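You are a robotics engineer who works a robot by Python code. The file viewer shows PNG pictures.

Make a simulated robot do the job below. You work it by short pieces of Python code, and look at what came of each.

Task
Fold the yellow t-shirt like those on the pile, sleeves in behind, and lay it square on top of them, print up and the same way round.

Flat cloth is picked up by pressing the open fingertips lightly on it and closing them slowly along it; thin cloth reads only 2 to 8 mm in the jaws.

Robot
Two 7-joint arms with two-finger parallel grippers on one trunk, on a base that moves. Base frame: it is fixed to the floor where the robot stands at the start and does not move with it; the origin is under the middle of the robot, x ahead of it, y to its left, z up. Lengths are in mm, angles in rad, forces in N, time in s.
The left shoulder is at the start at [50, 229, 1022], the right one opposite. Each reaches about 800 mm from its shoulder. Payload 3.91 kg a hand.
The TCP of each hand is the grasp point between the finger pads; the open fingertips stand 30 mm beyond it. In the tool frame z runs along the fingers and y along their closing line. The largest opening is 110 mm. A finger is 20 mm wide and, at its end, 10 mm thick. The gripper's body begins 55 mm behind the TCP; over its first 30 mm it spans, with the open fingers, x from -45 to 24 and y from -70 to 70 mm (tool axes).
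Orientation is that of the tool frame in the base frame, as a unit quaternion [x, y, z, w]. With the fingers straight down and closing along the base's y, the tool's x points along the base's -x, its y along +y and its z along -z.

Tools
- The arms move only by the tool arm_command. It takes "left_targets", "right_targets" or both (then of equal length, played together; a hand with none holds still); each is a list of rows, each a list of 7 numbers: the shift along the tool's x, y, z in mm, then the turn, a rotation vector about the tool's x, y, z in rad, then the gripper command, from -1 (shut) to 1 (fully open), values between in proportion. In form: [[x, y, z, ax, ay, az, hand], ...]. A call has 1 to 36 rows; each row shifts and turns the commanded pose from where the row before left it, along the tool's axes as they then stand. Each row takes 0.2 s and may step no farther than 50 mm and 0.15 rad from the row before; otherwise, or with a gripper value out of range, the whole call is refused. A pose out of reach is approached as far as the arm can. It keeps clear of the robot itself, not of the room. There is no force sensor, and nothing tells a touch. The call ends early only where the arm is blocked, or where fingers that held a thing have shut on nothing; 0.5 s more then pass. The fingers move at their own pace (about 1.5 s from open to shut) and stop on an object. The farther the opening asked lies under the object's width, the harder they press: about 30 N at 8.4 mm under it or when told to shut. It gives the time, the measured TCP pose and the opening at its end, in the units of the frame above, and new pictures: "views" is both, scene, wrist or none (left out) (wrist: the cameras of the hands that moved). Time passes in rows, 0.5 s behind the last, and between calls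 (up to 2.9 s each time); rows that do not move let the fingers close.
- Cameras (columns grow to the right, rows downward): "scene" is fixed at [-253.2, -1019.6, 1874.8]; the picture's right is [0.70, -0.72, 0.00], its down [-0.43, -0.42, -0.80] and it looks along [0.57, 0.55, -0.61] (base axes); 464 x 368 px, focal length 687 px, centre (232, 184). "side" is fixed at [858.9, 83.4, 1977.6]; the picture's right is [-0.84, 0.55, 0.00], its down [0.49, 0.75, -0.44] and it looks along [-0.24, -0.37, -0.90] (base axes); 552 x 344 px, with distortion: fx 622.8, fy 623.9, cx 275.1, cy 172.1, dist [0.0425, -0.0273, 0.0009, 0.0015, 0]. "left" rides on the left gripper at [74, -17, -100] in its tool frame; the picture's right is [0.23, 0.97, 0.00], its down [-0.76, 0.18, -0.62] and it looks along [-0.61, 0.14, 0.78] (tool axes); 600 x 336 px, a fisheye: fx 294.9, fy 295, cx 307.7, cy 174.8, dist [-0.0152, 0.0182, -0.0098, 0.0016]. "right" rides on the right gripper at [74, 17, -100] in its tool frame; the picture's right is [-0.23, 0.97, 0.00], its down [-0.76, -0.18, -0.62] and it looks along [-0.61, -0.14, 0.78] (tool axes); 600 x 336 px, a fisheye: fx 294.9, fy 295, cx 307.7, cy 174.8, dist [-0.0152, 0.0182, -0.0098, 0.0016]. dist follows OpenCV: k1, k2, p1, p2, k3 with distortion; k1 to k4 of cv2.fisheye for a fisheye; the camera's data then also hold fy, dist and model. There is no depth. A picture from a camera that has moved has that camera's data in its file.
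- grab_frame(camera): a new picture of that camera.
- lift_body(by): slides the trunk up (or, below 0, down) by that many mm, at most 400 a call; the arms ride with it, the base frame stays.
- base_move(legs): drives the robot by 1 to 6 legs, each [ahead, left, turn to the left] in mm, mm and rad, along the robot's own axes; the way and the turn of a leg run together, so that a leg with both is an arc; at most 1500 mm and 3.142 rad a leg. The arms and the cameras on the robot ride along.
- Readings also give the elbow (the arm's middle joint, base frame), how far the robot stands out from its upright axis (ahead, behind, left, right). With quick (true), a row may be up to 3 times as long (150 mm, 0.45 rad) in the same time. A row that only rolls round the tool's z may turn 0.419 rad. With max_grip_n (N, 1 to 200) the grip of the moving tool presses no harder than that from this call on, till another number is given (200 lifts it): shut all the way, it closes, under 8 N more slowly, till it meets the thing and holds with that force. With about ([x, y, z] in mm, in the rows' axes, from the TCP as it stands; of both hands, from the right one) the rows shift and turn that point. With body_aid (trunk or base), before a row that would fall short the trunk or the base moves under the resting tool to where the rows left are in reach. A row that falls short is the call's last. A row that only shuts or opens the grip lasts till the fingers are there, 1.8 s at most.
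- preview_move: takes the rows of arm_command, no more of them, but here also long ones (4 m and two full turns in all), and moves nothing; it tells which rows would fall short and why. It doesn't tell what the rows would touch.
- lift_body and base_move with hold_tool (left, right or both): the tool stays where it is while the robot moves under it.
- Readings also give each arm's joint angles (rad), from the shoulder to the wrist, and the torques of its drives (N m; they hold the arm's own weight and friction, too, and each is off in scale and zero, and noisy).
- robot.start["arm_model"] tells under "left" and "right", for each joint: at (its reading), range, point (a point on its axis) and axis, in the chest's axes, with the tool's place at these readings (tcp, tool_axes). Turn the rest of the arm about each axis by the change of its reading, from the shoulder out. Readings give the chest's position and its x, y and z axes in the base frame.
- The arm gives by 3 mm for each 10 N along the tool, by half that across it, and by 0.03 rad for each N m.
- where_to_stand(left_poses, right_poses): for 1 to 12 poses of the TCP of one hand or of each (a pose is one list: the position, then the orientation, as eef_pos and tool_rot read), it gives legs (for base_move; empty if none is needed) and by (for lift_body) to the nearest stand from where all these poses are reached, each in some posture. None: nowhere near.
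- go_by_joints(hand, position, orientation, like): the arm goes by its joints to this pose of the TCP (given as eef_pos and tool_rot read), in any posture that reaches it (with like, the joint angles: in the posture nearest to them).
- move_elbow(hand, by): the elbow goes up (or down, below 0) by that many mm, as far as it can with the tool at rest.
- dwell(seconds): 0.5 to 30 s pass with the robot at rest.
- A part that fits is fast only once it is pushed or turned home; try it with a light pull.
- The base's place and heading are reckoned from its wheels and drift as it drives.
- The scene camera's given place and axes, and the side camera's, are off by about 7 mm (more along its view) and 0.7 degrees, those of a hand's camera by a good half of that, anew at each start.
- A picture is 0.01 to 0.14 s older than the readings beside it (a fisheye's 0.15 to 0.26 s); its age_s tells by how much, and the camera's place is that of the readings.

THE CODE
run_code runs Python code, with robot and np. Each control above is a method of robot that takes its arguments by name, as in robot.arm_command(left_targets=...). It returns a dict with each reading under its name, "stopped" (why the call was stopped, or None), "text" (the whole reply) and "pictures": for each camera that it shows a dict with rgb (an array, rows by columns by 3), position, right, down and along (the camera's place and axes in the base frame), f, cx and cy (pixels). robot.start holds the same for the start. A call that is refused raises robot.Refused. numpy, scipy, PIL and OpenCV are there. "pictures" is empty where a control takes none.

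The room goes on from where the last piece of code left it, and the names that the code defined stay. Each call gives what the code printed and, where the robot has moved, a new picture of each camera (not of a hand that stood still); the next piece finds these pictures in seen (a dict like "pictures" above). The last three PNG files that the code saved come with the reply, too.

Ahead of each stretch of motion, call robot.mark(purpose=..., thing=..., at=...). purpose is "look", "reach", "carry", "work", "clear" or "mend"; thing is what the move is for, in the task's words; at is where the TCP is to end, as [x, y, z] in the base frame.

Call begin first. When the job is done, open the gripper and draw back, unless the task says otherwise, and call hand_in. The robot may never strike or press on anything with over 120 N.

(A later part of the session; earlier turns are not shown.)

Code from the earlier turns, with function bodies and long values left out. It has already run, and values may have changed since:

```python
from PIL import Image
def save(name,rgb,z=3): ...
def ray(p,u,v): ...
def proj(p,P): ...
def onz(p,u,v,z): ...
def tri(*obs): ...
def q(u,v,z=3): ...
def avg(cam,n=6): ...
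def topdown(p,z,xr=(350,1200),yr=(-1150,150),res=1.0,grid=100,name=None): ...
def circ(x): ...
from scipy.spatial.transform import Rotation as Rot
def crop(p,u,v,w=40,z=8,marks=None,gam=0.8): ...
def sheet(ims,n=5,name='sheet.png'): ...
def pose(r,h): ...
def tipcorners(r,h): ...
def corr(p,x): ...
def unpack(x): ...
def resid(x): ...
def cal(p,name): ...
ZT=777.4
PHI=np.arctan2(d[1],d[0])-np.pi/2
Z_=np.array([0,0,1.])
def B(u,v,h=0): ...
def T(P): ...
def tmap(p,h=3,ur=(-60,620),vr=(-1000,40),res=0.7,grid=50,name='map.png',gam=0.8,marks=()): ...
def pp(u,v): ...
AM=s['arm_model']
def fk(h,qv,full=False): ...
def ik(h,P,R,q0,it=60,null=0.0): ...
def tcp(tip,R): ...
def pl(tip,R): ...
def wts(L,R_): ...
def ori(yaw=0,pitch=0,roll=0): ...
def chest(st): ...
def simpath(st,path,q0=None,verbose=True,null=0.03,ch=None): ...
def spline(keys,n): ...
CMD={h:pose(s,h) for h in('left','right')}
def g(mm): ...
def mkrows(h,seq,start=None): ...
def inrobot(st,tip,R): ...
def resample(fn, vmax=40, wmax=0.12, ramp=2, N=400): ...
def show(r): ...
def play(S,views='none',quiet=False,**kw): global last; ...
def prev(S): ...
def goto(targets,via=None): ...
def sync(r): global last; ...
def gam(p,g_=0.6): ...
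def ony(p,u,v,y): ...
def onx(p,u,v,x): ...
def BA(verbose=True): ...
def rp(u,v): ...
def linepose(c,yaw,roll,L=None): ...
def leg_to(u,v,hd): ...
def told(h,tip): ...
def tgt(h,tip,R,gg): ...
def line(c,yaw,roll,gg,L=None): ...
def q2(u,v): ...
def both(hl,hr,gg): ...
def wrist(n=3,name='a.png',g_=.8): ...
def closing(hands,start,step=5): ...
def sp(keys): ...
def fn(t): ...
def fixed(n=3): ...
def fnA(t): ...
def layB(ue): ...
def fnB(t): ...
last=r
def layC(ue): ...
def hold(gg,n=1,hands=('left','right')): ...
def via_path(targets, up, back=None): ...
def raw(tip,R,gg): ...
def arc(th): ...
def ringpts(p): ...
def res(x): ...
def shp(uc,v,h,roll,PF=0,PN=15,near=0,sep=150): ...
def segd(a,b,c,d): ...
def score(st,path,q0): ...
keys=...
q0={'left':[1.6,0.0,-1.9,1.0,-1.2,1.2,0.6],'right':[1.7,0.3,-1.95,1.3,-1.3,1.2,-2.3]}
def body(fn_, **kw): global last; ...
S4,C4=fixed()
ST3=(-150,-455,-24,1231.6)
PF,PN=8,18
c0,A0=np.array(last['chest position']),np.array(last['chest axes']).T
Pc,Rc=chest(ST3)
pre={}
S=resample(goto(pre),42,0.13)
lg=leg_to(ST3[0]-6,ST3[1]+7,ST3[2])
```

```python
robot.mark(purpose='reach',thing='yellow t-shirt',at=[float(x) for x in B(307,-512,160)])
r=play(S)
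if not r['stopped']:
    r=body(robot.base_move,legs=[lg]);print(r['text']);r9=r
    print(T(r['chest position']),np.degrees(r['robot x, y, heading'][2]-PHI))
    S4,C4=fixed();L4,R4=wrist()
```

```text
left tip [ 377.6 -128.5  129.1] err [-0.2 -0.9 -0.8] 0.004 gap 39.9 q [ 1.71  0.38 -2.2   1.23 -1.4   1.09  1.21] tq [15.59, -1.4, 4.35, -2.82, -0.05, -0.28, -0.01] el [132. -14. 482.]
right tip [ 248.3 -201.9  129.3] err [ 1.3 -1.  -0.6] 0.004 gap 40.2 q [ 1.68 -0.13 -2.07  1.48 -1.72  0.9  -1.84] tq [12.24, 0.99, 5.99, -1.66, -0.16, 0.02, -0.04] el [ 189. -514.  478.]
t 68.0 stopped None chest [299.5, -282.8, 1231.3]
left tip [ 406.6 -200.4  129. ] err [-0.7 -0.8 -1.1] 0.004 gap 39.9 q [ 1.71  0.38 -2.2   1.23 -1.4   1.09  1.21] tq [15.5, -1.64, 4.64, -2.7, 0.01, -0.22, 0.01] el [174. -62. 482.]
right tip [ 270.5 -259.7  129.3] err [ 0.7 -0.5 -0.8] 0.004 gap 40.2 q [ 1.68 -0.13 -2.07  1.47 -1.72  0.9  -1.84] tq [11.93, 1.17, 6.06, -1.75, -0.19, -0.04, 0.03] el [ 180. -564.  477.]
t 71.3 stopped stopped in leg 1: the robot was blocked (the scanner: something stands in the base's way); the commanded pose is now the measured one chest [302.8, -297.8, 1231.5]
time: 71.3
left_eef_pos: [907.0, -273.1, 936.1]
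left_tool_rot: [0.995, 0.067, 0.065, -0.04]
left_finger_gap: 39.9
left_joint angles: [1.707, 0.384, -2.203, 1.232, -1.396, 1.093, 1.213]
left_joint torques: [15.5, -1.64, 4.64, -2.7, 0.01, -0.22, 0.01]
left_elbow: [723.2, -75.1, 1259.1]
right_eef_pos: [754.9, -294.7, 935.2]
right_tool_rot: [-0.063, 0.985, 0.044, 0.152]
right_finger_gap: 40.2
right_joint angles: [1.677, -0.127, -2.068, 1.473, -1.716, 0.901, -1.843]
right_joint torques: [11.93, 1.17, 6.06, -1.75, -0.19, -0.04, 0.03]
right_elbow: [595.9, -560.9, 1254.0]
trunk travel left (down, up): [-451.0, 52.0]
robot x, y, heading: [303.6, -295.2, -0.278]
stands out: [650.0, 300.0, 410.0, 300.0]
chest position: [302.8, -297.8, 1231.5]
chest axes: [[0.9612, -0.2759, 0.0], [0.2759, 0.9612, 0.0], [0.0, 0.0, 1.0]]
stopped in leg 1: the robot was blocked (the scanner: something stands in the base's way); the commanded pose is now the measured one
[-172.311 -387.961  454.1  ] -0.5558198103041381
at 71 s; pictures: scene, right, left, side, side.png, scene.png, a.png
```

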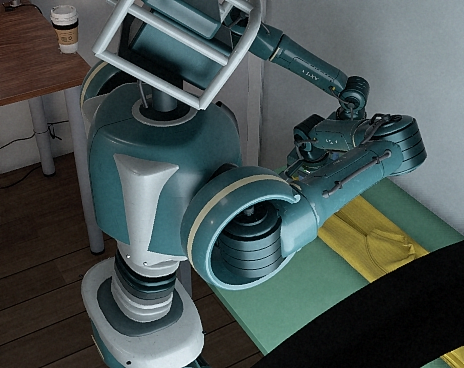

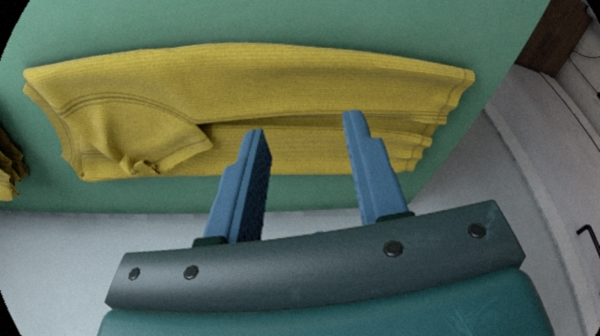

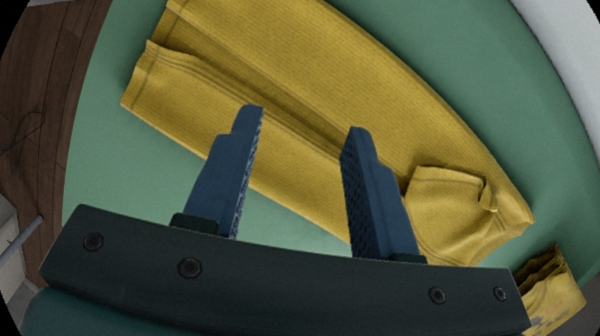

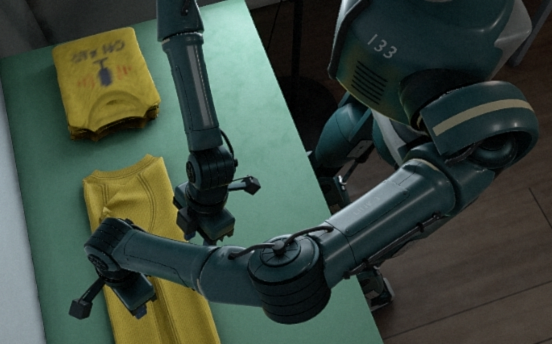

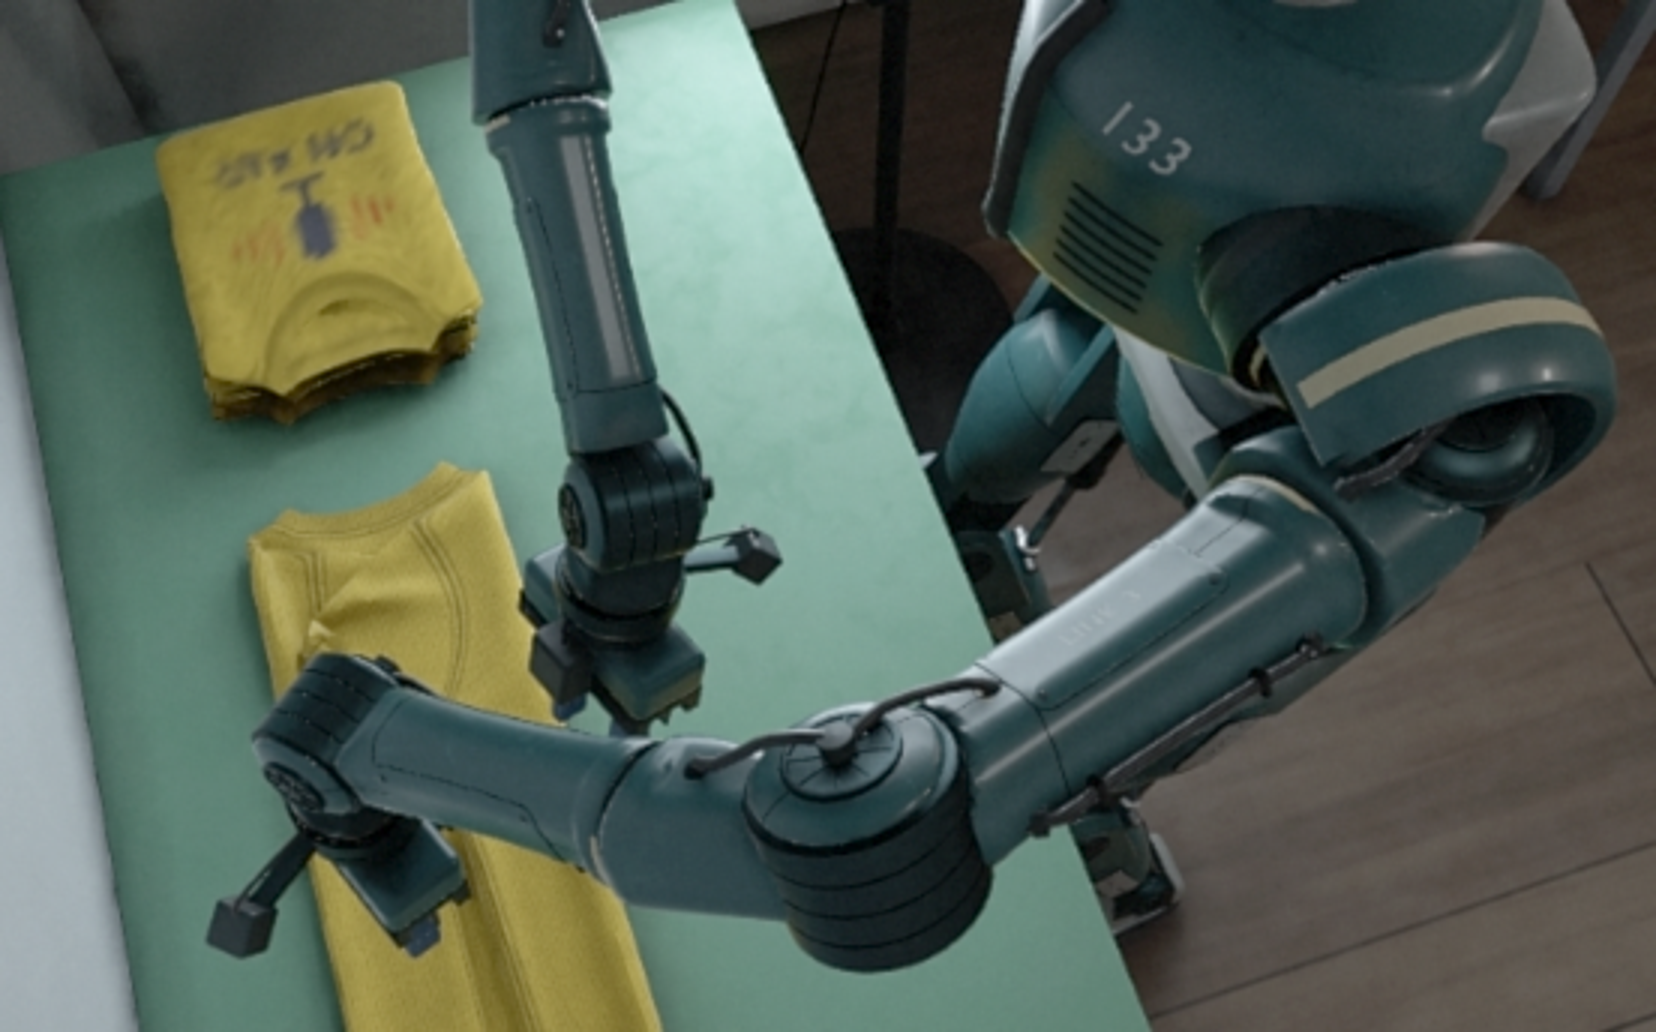

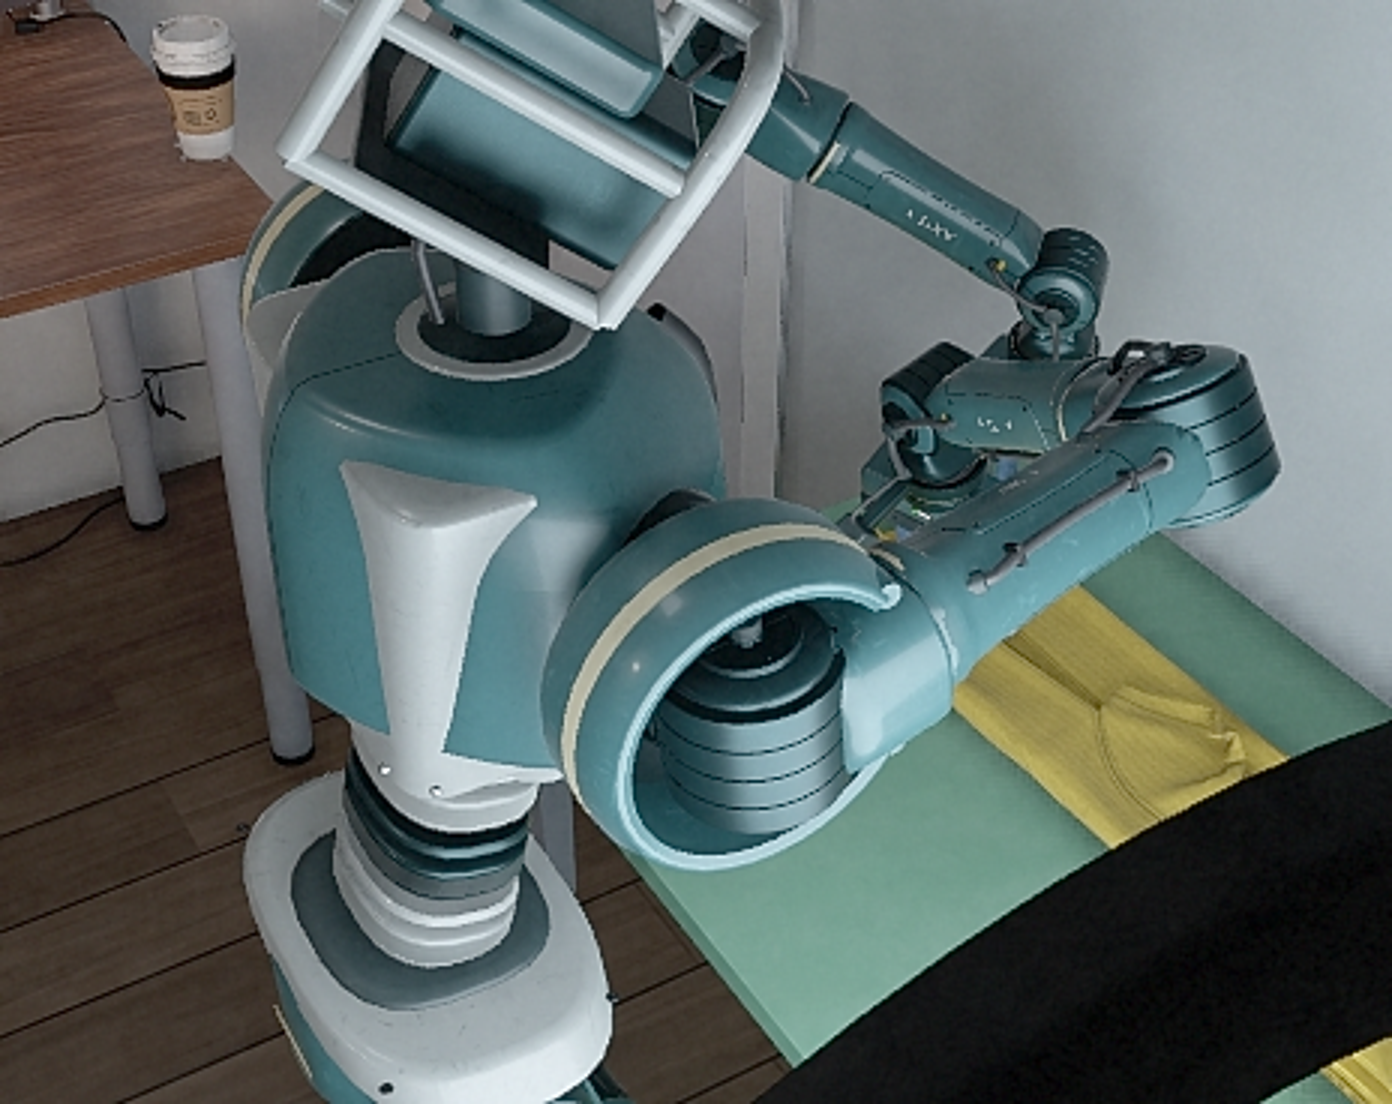

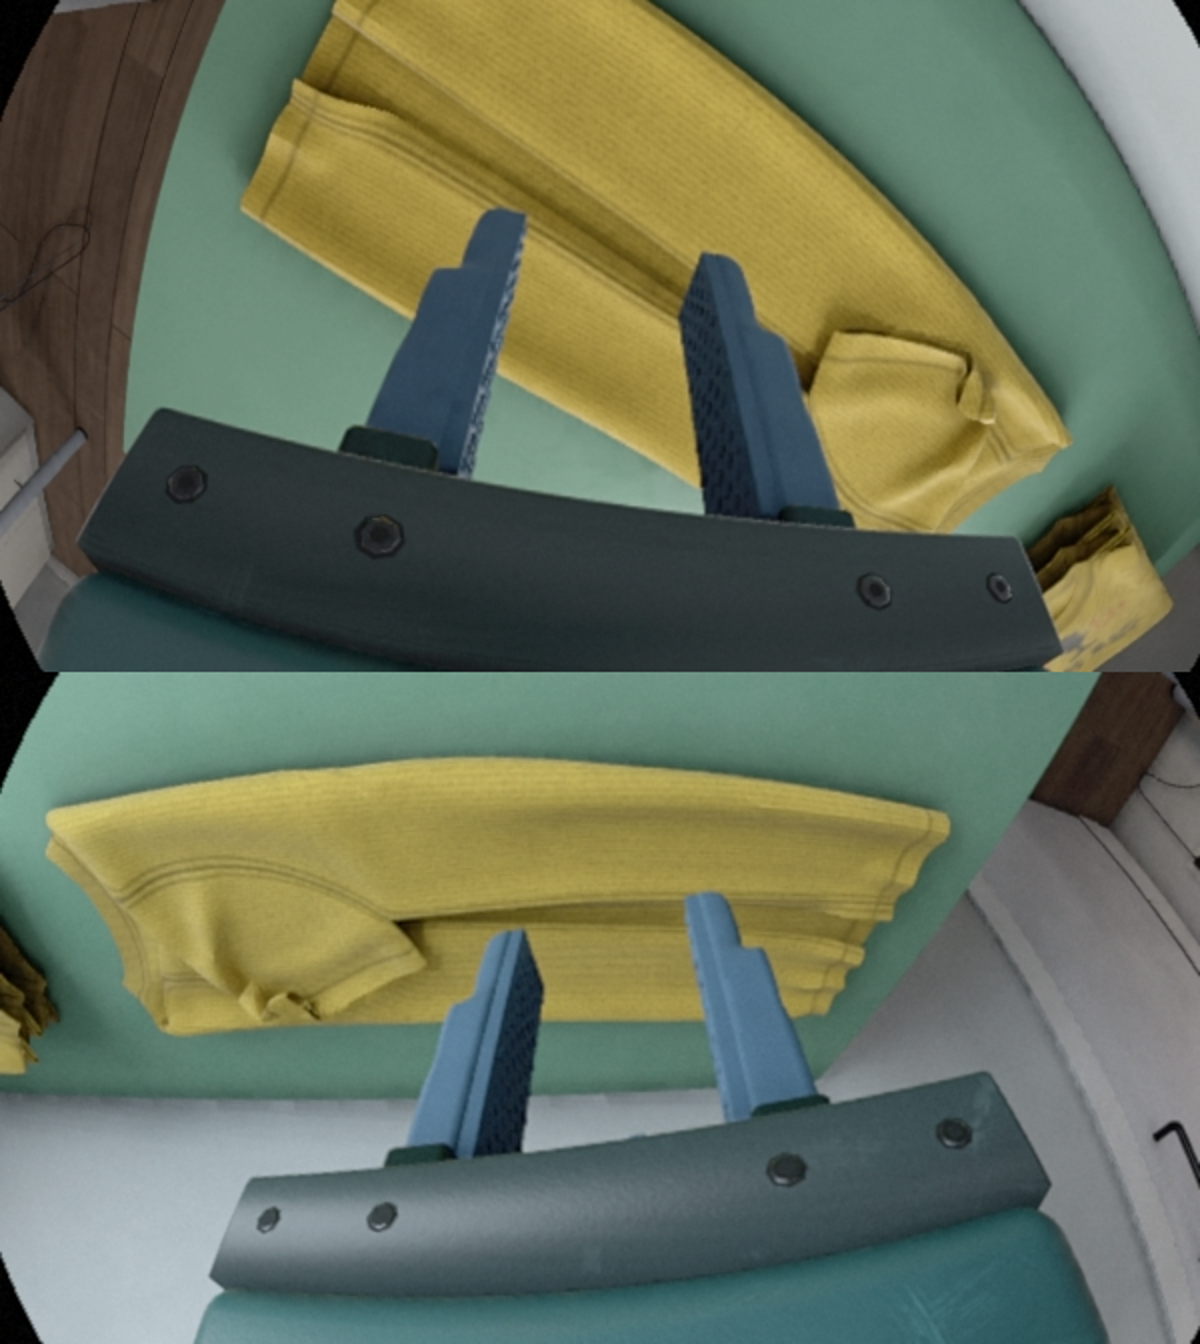

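```python
sync(last)
def wts2(L,R_):
    r=robot.where_to_stand(left_poses=L,right_poses=R_);lg=r.get('legs')
    if lg is None: return None
    c=np.array(last['robot x, y, heading']);p=c[:2].copy();th=c[2]
    for a,l,d in lg:
        m=th+d/2;p=p+np.sinc(d/2/np.pi)*np.array([a*np.cos(m)-l*np.sin(m),a*np.sin(m)+l*np.cos(m)]);th+=d
    return T([p[0],p[1],ZT])[:2].round(),round(np.degrees(th-PHI),1),r.get('by'),lg
for PF_,PN_ in((8,18),(16,26),(24,34),(32,42)):
    ps=[shp(*k,PF=PF_,PN=PN_) for k in keys]
    print(PF_,wts2([pl(*p_['left']) for p_ in ps],[pl(*p_['right']) for p_ in ps]))
for hd in(-15,-30):
  for u in(-140,-170,-200,-230,-260):
    Pc,Rc=chest((u,-440,hd,1231));R=Rc@np.diag([1.,-1,-1])
    L=[list(Pc+Rc@np.array([645,229,-190]))+list(Rot.from_matrix(R).as_quat())];R_=[list(Pc+Rc@np.array([645,-229,-190]))+list(Rot.from_matrix(R).as_quat())]
    print(hd,u,wts2(L,R_))
```

```text
8 None
16 None
24 None
32 None
-15 -140 None
-15 -170 None
-15 -200 (array([-173., -460.]), np.float64(-15.6), -100.0, [[0.0, -75.0, 0.0], [0.0, 0.0, -0.262]])
-15 -230 (array([-173., -460.]), np.float64(-15.6), -100.0, [[0.0, -75.0, 0.0], [0.0, 0.0, -0.262]])
-15 -260 (array([-173., -460.]), np.float64(-15.6), -100.0, [[0.0, -75.0, 0.0], [0.0, 0.0, -0.262]])
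-30 -140 None
-30 -170 None
-30 -200 None
-30 -230 (array([  270., -1140.]), np.float64(-60.5), 0.0, [[450.0, -750.0, 0.0], [0.0, 0.0, -1.047]])
-30 -260 (array([-173., -460.]), np.float64(-15.6), -100.0, [[0.0, -75.0, 0.0], [0.0, 0.0, -0.262]])
at 71 s; pictures: scene, side
```

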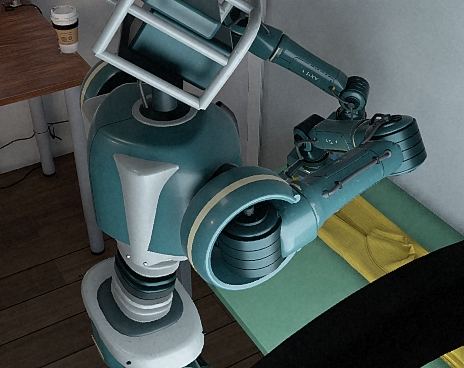

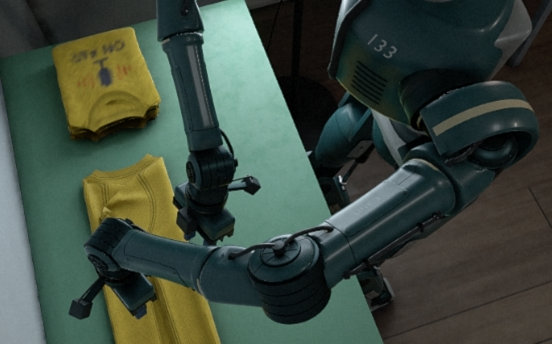

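```python
keys=[(389,-520,2,-4),(380,-530,150,10),(372,-570,330,32),(368,-660,440,52),(368,-750,410,64),(368,-842,305,70),(368,-760,185,60),(368,-665,92,48)]
q0={h:last[h+'_joint angles'] for h in('left','right')}
for st in [(-172,-468,-16,1231),(-178,-470,-20,1231),(-178,-485,-16,1231),(-178,-455,-20,1231),(-195,-470,-25,1231)]:
    for PF_,PN_ in((10,18),(15,22),(20,26)):
        print(st,PF_,PN_,score(st,[shp(*k,PF=PF_,PN=PN_) for k in keys],q0))
simpath((-175,-470,-17,1231),[shp(*k,PF=15,PN=22) for k in keys],q0,verbose=1);
```

```text
(-172, -468, -16, 1231) 10 18 (0, 606, np.float64(0.1), -799, 129)
(-172, -468, -16, 1231) 15 22 (0, 592, np.float64(0.08), -805, 142)
(-172, -468, -16, 1231) 20 26 (0, 582, np.float64(0.07), -811, 148)
(-178, -470, -20, 1231) 10 18 (0, 595, np.float64(0.14), -795, 141)
(-178, -470, -20, 1231) 15 22 (0, 581, np.float64(0.13), -801, 149)
(-178, -470, -20, 1231) 20 26 (0, 569, np.float64(0.11), -807, 153)
(-178, -485, -16, 1231) 10 18 (0, 603, np.float64(0.12), -804, 130)
(-178, -485, -16, 1231) 15 22 (0, 590, np.float64(0.11), -809, 142)
(-178, -485, -16, 1231) 20 26 (0, 577, np.float64(0.09), -815, 148)
(-178, -455, -20, 1231) 10 18 (0, 601, np.float64(0.12), -790, 136)
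(-178, -455, -20, 1231) 15 22 (0, 589, np.float64(0.11), -796, 147)
(-178, -455, -20, 1231) 20 26 (0, 579, np.float64(0.1), -802, 151)
(-195, -470, -25, 1231) 10 18 (0, 590, np.float64(0.02), -786, 143)
(-195, -470, -25, 1231) 15 22 (0, 576, np.float64(0.05), -793, 150)
(-195, -470, -25, 1231) 20 26 (0, 564, np.float64(0.08), -799, 154)
l [ 464 -520    2] e0/0.00 x590 q[ 1.3  0.1 -2.2  0.7 -1.5  0.9  1. ] el[ 226 -350  367] | r [ 314 -520    2] e0/0.00 x521 q[ 1.4 -0.1 -2.2  1.2 -2.   0.7 -1.7] el[ 108 -738  389] | 
l [ 455 -530  150] e0/0.00 x520 q[ 1.7  0.4 -2.   1.2 -1.5  0.9  1.2] el[ 250 -256  469] | r [ 305 -530  150] e0/0.00 x477 q[ 1.7 -0.1 -2.1  1.5 -1.8  1.1 -1.7] el[ 112 -736  493] | 
l [ 447 -570  330] e0/0.00 x493 q[ 1.8  0.6 -1.8  1.4 -1.3  0.9  1.2] el[ 236 -200  520] | r [ 297 -570  330] e0/0.00 x477 q[ 2.1 -0.2 -1.9  1.5 -1.6  1.6 -2. ] el[  81 -714  597] | 
l [ 443 -660  440] e0/0.00 x514 q[ 1.8  0.5 -1.6  1.3 -1.2  0.8  1.2] el[ 240 -233  528] | r [ 293 -660  440] e0/0.00 x467 q[ 2.3 -0.1 -2.   1.5 -1.6  1.8 -2.3] el[  42 -733  653] | 
l [ 443 -750  410] e0/0.00 x536 q[ 1.7  0.3 -1.6  1.1 -1.3  0.5  1.2] el[ 248 -293  484] | r [ 293 -750  410] e0/0.00 x430 q[ 2.3  0.  -2.2  1.7 -1.8  1.7 -2.2] el[  41 -767  646] | 
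l [ 443 -842  305] e0/0.00 x589 q[ 1.4 -0.1 -1.4  0.7 -1.2  0.4  0.7] el[ 215 -395  393] | r [ 293 -842  305] e0/0.00 x416 q[ 2.1  0.1 -2.5  1.8 -2.   1.6 -2.1] el[  67 -804  590] | 
l [ 443 -760  185] e0/0.00 x567 q[ 1.2  0.1 -1.5  0.9 -1.3  0.4  0.8] el[ 228 -329  356] | r [ 293 -760  185] e0/0.00 x454 q[ 1.8 -0.  -2.4  1.6 -2.1  1.6 -1.9] el[ 106 -768  501] | 
l [ 443 -665   92] e0/0.00 x553 q[ 1.2  0.3 -1.7  1.  -1.4  0.4  0.9] el[ 230 -275  344] | r [ 293 -665   92] e0/0.00 x501 q[ 1.5 -0.2 -2.3  1.4 -2.1  1.6 -1.8] el[ 114 -722  422] |
at 71 s; pictures: none, as the robot has not moved
```

```python
lg=leg_to(-188,-474,-19);print(lg)
robot.mark(purpose='reach',thing='yellow t-shirt',at=[float(x) for x in B(272,-490,160)])
r=body(robot.base_move,legs=[lg]);r9=r
if r['stopped']: sync(r)
print(T(r['chest position']),np.degrees(r['robot x, y, heading'][2]-PHI))
S4=cal(avg('side',4),'side');L4,R4=wrist();save('side.png',gam(S4,.75),3)
```

```text
[-0.7859774601365009, -87.82983036216721, -0.3203895198576649]
left tip [ 407.  -201.4  129.1] err [0.  0.1 0.1] 0.002 gap 39.9 q [ 1.71  0.38 -2.2   1.23 -1.4   1.09  1.21] tq [15.31, -1.05, 4.95, -1.99, 0.09, -0.21, -0.05] el [174. -62. 482.]
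right tip [ 270.4 -260.7  129.2] err [-0.3 -0.2 -0.1] 0.0 gap 40.2 q [ 1.68 -0.13 -2.07  1.47 -1.72  0.9  -1.84] tq [12.33, 1.32, 5.87, -1.81, -0.2, -0.07, 0.01] el [ 180. -565.  477.]
t 73.3 stopped stopped in leg 1: the robot was blocked (the scanner: something stands in the base's way); the commanded pose is now the measured one chest [302.8, -297.8, 1231.5]
[-172.311 -387.961  454.1  ] -0.6131155898172205
at 73 s; pictures: scene, side, a.png, side.png
```

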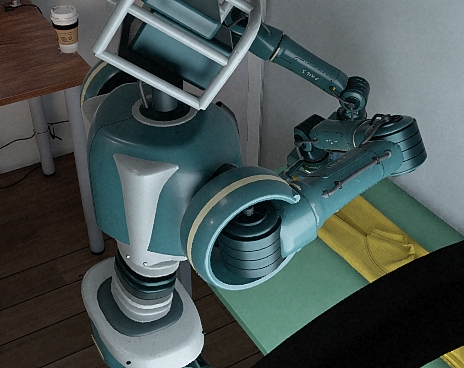

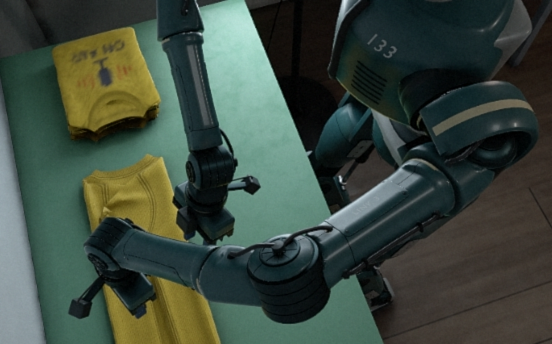

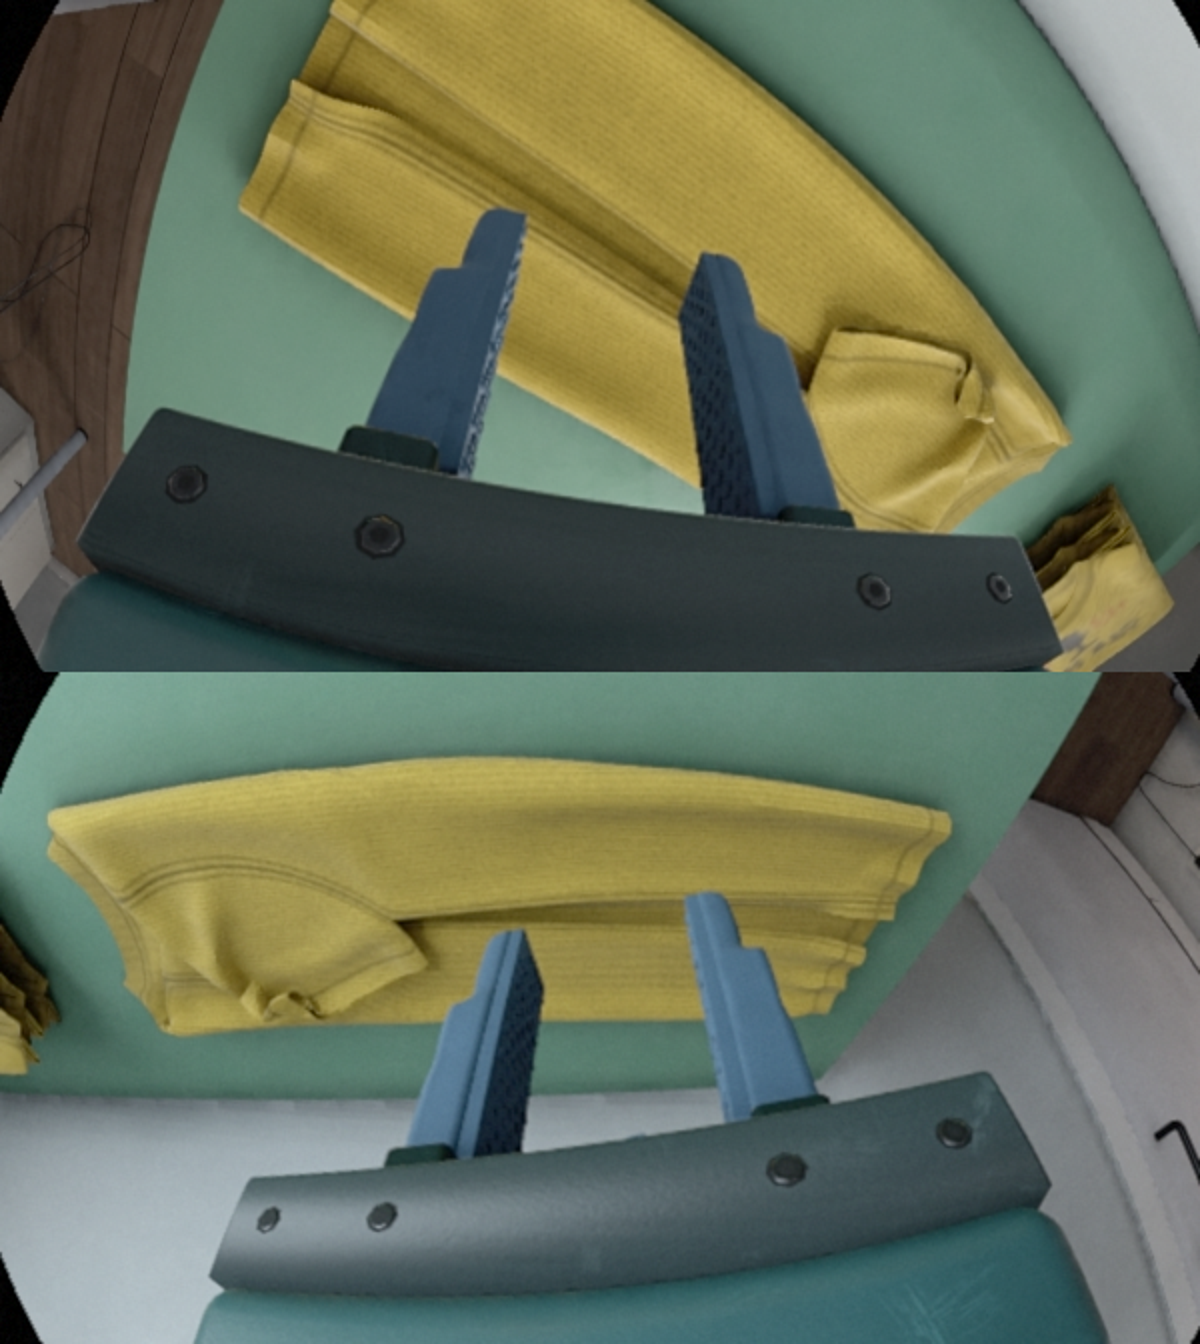

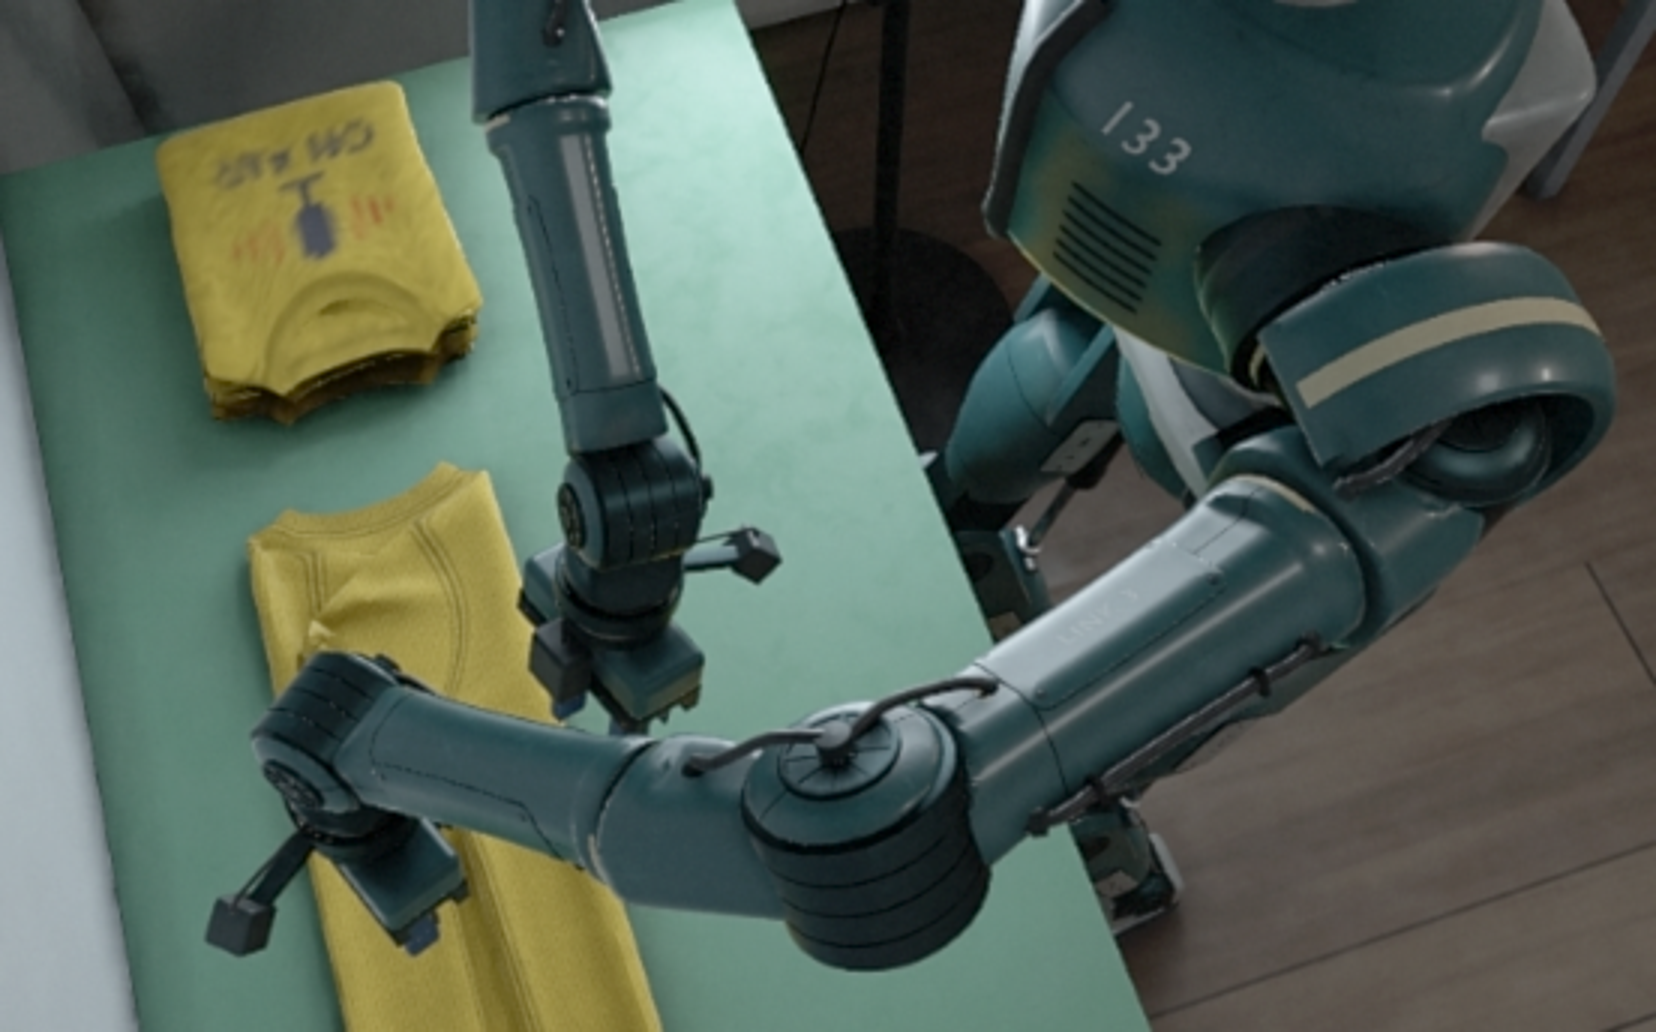

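```python
robot.mark(purpose='reach',thing='yellow t-shirt',at=[float(x) for x in CMD['right'][0]])
r=robot.lift_body(by=-200,hold_tool='both');last=r;show(r)
lg=leg_to(-182,-474,-19);print(lg)
robot.mark(purpose='reach',thing='yellow t-shirt',at=[float(x) for x in B(278,-490,160)])
r=body(robot.base_move,legs=[lg]);r9=r
if r['stopped']: sync(r)
print(T(r['chest position']),np.degrees(r['robot x, y, heading'][2]-PHI))
```

```text
left tip [ 407.  -201.4  129.9] err [0.  0.  0.7] 0.002 gap 39.9 q [ 2.04  0.43 -2.08  1.25 -1.23  1.44  1.11] tq [14.52, -1.69, 4.52, -3.53, -0.03, -0.32, 0.08] el [145. -50. 377.]
right tip [ 270.6 -260.8  130. ] err [ 0.1 -0.1  0.8] 0.005 gap 40.2 q [ 1.99 -0.03 -1.76  1.51 -1.38  1.21 -2.03] tq [11.61, 3.12, 5.81, -3.14, -0.26, -0.21, 0.02] el [ 159. -593.  378.]
t 76.9 stopped None chest [302.6, -298.0, 1031.9]
[5.3241114970807555, -86.5259372290733, -0.3186175577246635]
left tip [ 426.  -474.1  129.4] err [-0.3 -0.3  0.2] 0.002 gap 39.9 q [ 2.04  0.43 -2.08  1.25 -1.23  1.44  1.11] tq [15.0, -1.66, 4.56, -3.45, -0.02, -0.28, 0.05] el [ 223. -249.  377.]
right tip [ 278.  -488.2  129.3] err [-0.2 -0.2  0.1] 0.005 gap 40.2 q [ 1.99 -0.03 -1.76  1.51 -1.39  1.2  -2.03] tq [12.08, 3.01, 5.95, -3.16, -0.2, -0.11, 0.01] el [  69. -770.  378.]
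t 78.6 stopped None chest [270.6, -376.5, 1031.9]
[-182.496 -472.381  254.5  ] -18.4893987978989
at 79 s; pictures: scene, right, left, side
```

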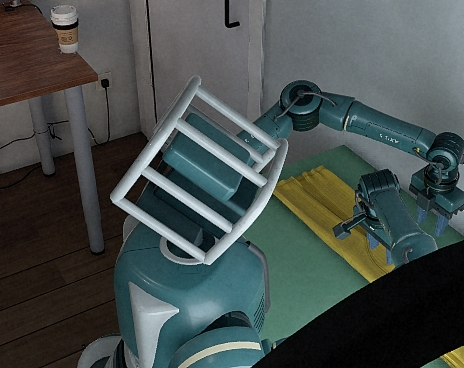

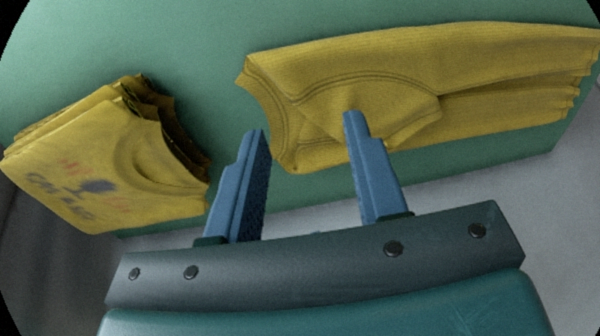

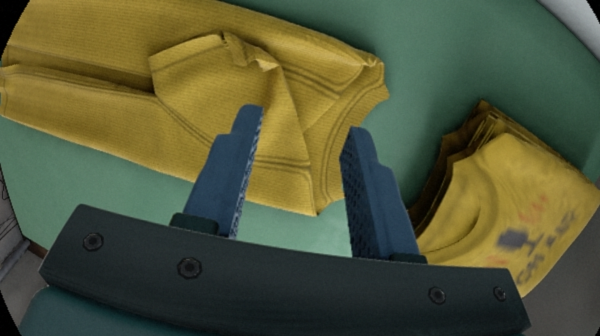

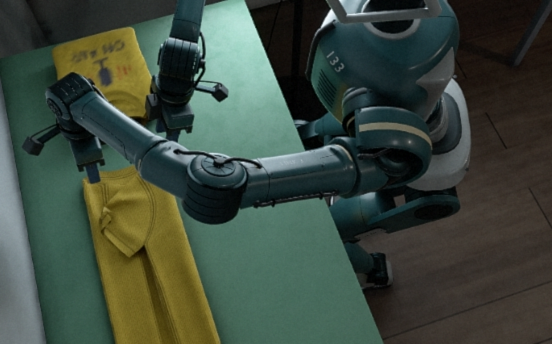

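```python
S9=cal(avg('side',6),'side');L9=cal(avg('left',4),'left');R9=cal(avg('right',4),'right')
kw=dict(ur=(240,520),vr=(-720,-380),res=0.5,grid=25,name=None)
Sprev=S4
a=tmap(L9,10,marks=[T(x) for x in tipcorners(r9,'left')],**kw);b=tmap(R9,10,marks=[T(x) for x in tipcorners(r9,'right')],**kw);c=tmap(Sprev,10,**kw)
Tt=[proj(S9,tipcorners(r9,h)) for h in('left','right')]
cr_=[crop(S9,*t[k:k+4].mean(0),w=35,z=8,marks=t[k:k+4]) for t in Tt for k in(0,4)]
d=np.zeros_like(c);d[:560,:560]=np.vstack([np.hstack(cr_[:2]),np.hstack(cr_[2:])])
Image.fromarray(np.vstack([np.hstack([a,b]),np.hstack([c,d])])).save('m1.png')
q0={h:last[h+'_joint angles'] for h in('left','right')}
keys=[(383,-512,2,-4),(374,-522,150,15),(366,-562,330,45),(362,-652,440,68),(362,-742,410,74),(362,-834,305,72),(362,-752,185,60),(362,-657,92,48)]
for z in (1032,1100,1160):
    print(z,[score((-182.5,-472.4,-18.5,z),[shp(*k,PF=a_,PN=b_) for k in keys],q0) for a_,b_ in((10,18),(15,22))])
simpath((-182.5,-472.4,-18.5,1032),[shp(*k,PF=15,PN=22) for k in keys],q0,verbose=1);
```

```text
1032 [(7, 595, np.float64(0.02), -799, 144), (0, 583, np.float64(0.05), -808, 146)]
1100 [(0, 585, np.float64(0.03), -794, 145), (0, 573, np.float64(0.07), -803, 149)]
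1160 [(0, 583, np.float64(0.03), -790, 147), (0, 571, np.float64(0.06), -797, 150)]
l [ 458 -512    2] e0/0.00 x531 q[ 1.8  0.3 -2.1  1.2 -1.5  1.2  1.1] el[ 243 -290  309] | r [ 308 -512    2] e0/0.00 x471 q[ 1.8 -0.  -2.   1.5 -1.7  1.  -1.8] el[  90 -770  317] | 
l [ 449 -522  150] e0/0.00 x505 q[ 2.   0.5 -1.9  1.3 -1.3  1.2  1.1] el[ 225 -217  359] | r [ 299 -522  150] e0/0.00 x494 q[ 2.1 -0.2 -1.8  1.4 -1.4  1.4 -2. ] el[  65 -723  401] | 
l [ 441 -562  330] e0/0.00 x520 q[ 2.1  0.6 -1.7  1.2 -1.1  1.1  1.1] el[ 210 -189  378] | r [ 291 -562  330] e0/0.00 x552 q[ 2.4 -0.3 -1.9  1.  -1.4  1.9 -2.5] el[  18 -650  460] | 
l [ 437 -652  440] e0/0.00 x548 q[ 2.   0.5 -1.5  1.1 -1.   0.9  1.1] el[ 218 -241  385] | r [ 287 -652  440] e0/0.00 x545 q[ 2.6 -0.3 -2.   1.1 -1.6  1.9 -2.9] el[ -15 -668  495] | 
l [ 437 -742  410] e0/0.00 x559 q[ 1.9  0.3 -1.5  1.  -1.   0.7  1.1] el[ 227 -301  364] | r [ 287 -742  410] e0/0.00 x490 q[ 2.5 -0.  -2.1  1.4 -1.7  1.8 -2.8] el[ -26 -735  505] | 
l [ 437 -834  305] e0/0.00 x583 q[ 1.8  0.  -1.5  0.7 -1.   0.5  1. ] el[ 221 -383  315] | r [ 287 -834  305] e0/0.00 x433 q[ 2.4  0.2 -2.3  1.7 -1.9  1.7 -2.5] el[ -19 -808  479] | 
l [ 437 -752  185] e0/0.00 x534 q[ 1.7  0.3 -1.7  1.1 -1.2  0.5  1.2] el[ 244 -300  298] | r [ 287 -752  185] e0/0.00 x434 q[ 2.2  0.  -2.2  1.7 -1.8  1.7 -2.2] el[  37 -780  430] | 
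l [ 437 -657   92] e0/0.00 x498 q[ 1.7  0.5 -1.9  1.4 -1.3  0.5  1.2] el[ 244 -236  288] | r [ 287 -657   92] e0/0.00 x459 q[ 2.  -0.1 -2.1  1.6 -1.8  1.7 -2. ] el[  78 -736  373] |
at 79 s; pictures: m1.png
```

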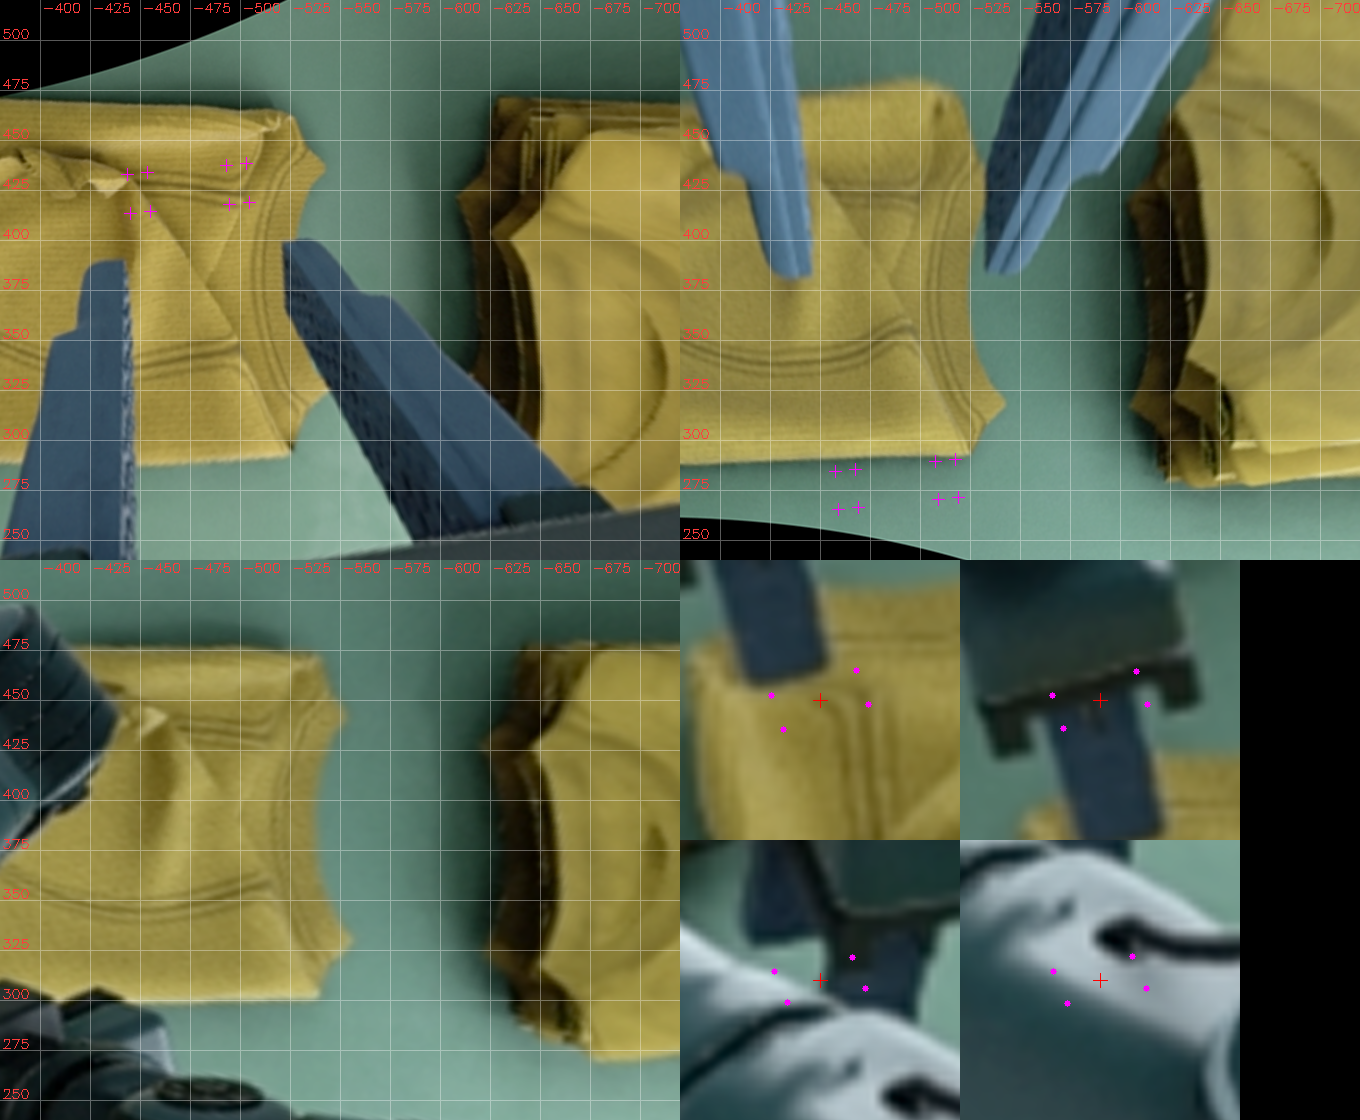

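```python
PF,PN,SEP=14,21,145
def sh3(uc,v,h,roll,gg,dh=1.0):
    o={hh:raw(t,R,gg) for hh,(t,R) in shp(uc,v,h,roll,PF,PN,sep=SEP).items()}
    o['right']=(o['right'][0]+Z_*dh,)+o['right'][1:];return o
t3=sh3(382.5,-520,4.5,-6,g(44))
S=resample(via_path(t3,{h:-Z_*10 for h in t3},{h:Z_*70 for h in t3}),22,0.1,ramp=3);print(len(S),prev(S))
f3=sp([(382.5,-500,5,-6),(374,-515,150,15),(366,-560,330,45),(363,-650,440,66),(363,-738,410,72),(363,-828,305,72),(363,-746,185,60),(363,-650,92,48)])
print(prev([t3]+[sh3(*f3(t),-1) for t in np.linspace(0,1,34)]))
```

```text
10 every row is in reach
right hand would fall short: row 12, 13, 14 (row 12: the arm would meet the robot's body; short by 10.0 mm and 0.035 rad; another posture of the arm reaches the last pose; with body_aid the robot looks for a place from which the rows are in reach)
at 79 s; pictures: scene, side
```

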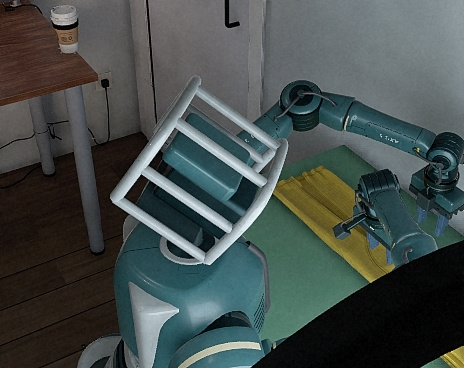

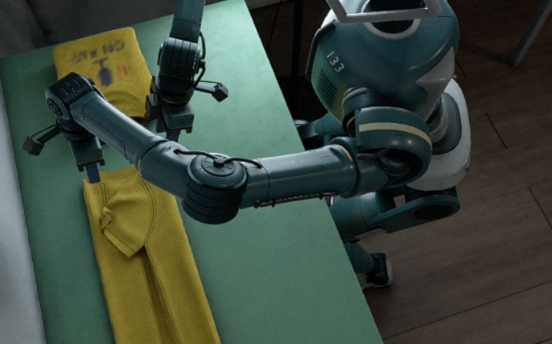

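```python
f3=sp([(382.5,-500,5,-6),(374,-535,150,10),(366,-595,320,33),(363,-675,440,56),(363,-750,400,68),(363,-828,305,72),(363,-746,185,60),(363,-650,92,48)])
for dz in (0,100):
    print(dz,prev([t3]+[sh3(k[0],k[1],k[2]-dz*min(1,t*4),k[3],-1) for t in np.linspace(0,1,34) for k in [f3(t)]]))
```

```text
0 every row is in reach
100 every row is in reach
at 79 s; pictures: scene, side
```

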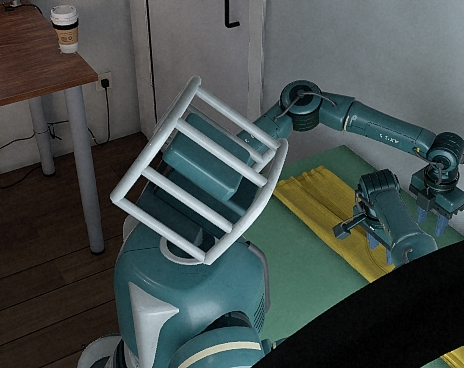

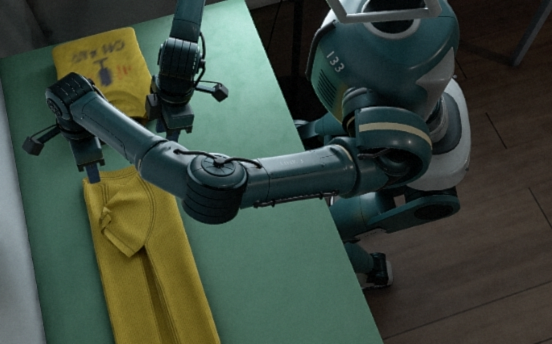

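```python
robot.mark(purpose='reach',thing='yellow t-shirt',at=[float(x) for x in t3['right'][0]])
r=play(S)
L4,R4=wrist(g_=0.65)
```

```text
left tip [ 454.9 -521.1    9. ] err [-0.2 -1.1  4.5] 0.004 gap 43.5 q [ 1.8   0.26 -2.14  1.12 -1.41  1.2   1.13] tq [12.98, -1.18, 3.03, -1.78, 0.18, -0.62, 0.03] el [ 242. -306.  313.]
right tip [ 309.9 -519.9    6.8] err [-0.2  0.1  1.2] 0.004 gap 44.4 q [ 1.79 -0.01 -1.96  1.51 -1.66  0.97 -1.86] tq [12.6, 1.38, 5.68, -1.58, -0.05, 0.04, 0.06] el [  86. -784.  314.]
t 81.1 stopped None chest [269.8, -376.3, 1032.1]
at 81 s; pictures: scene, right, left, side, a.png
```

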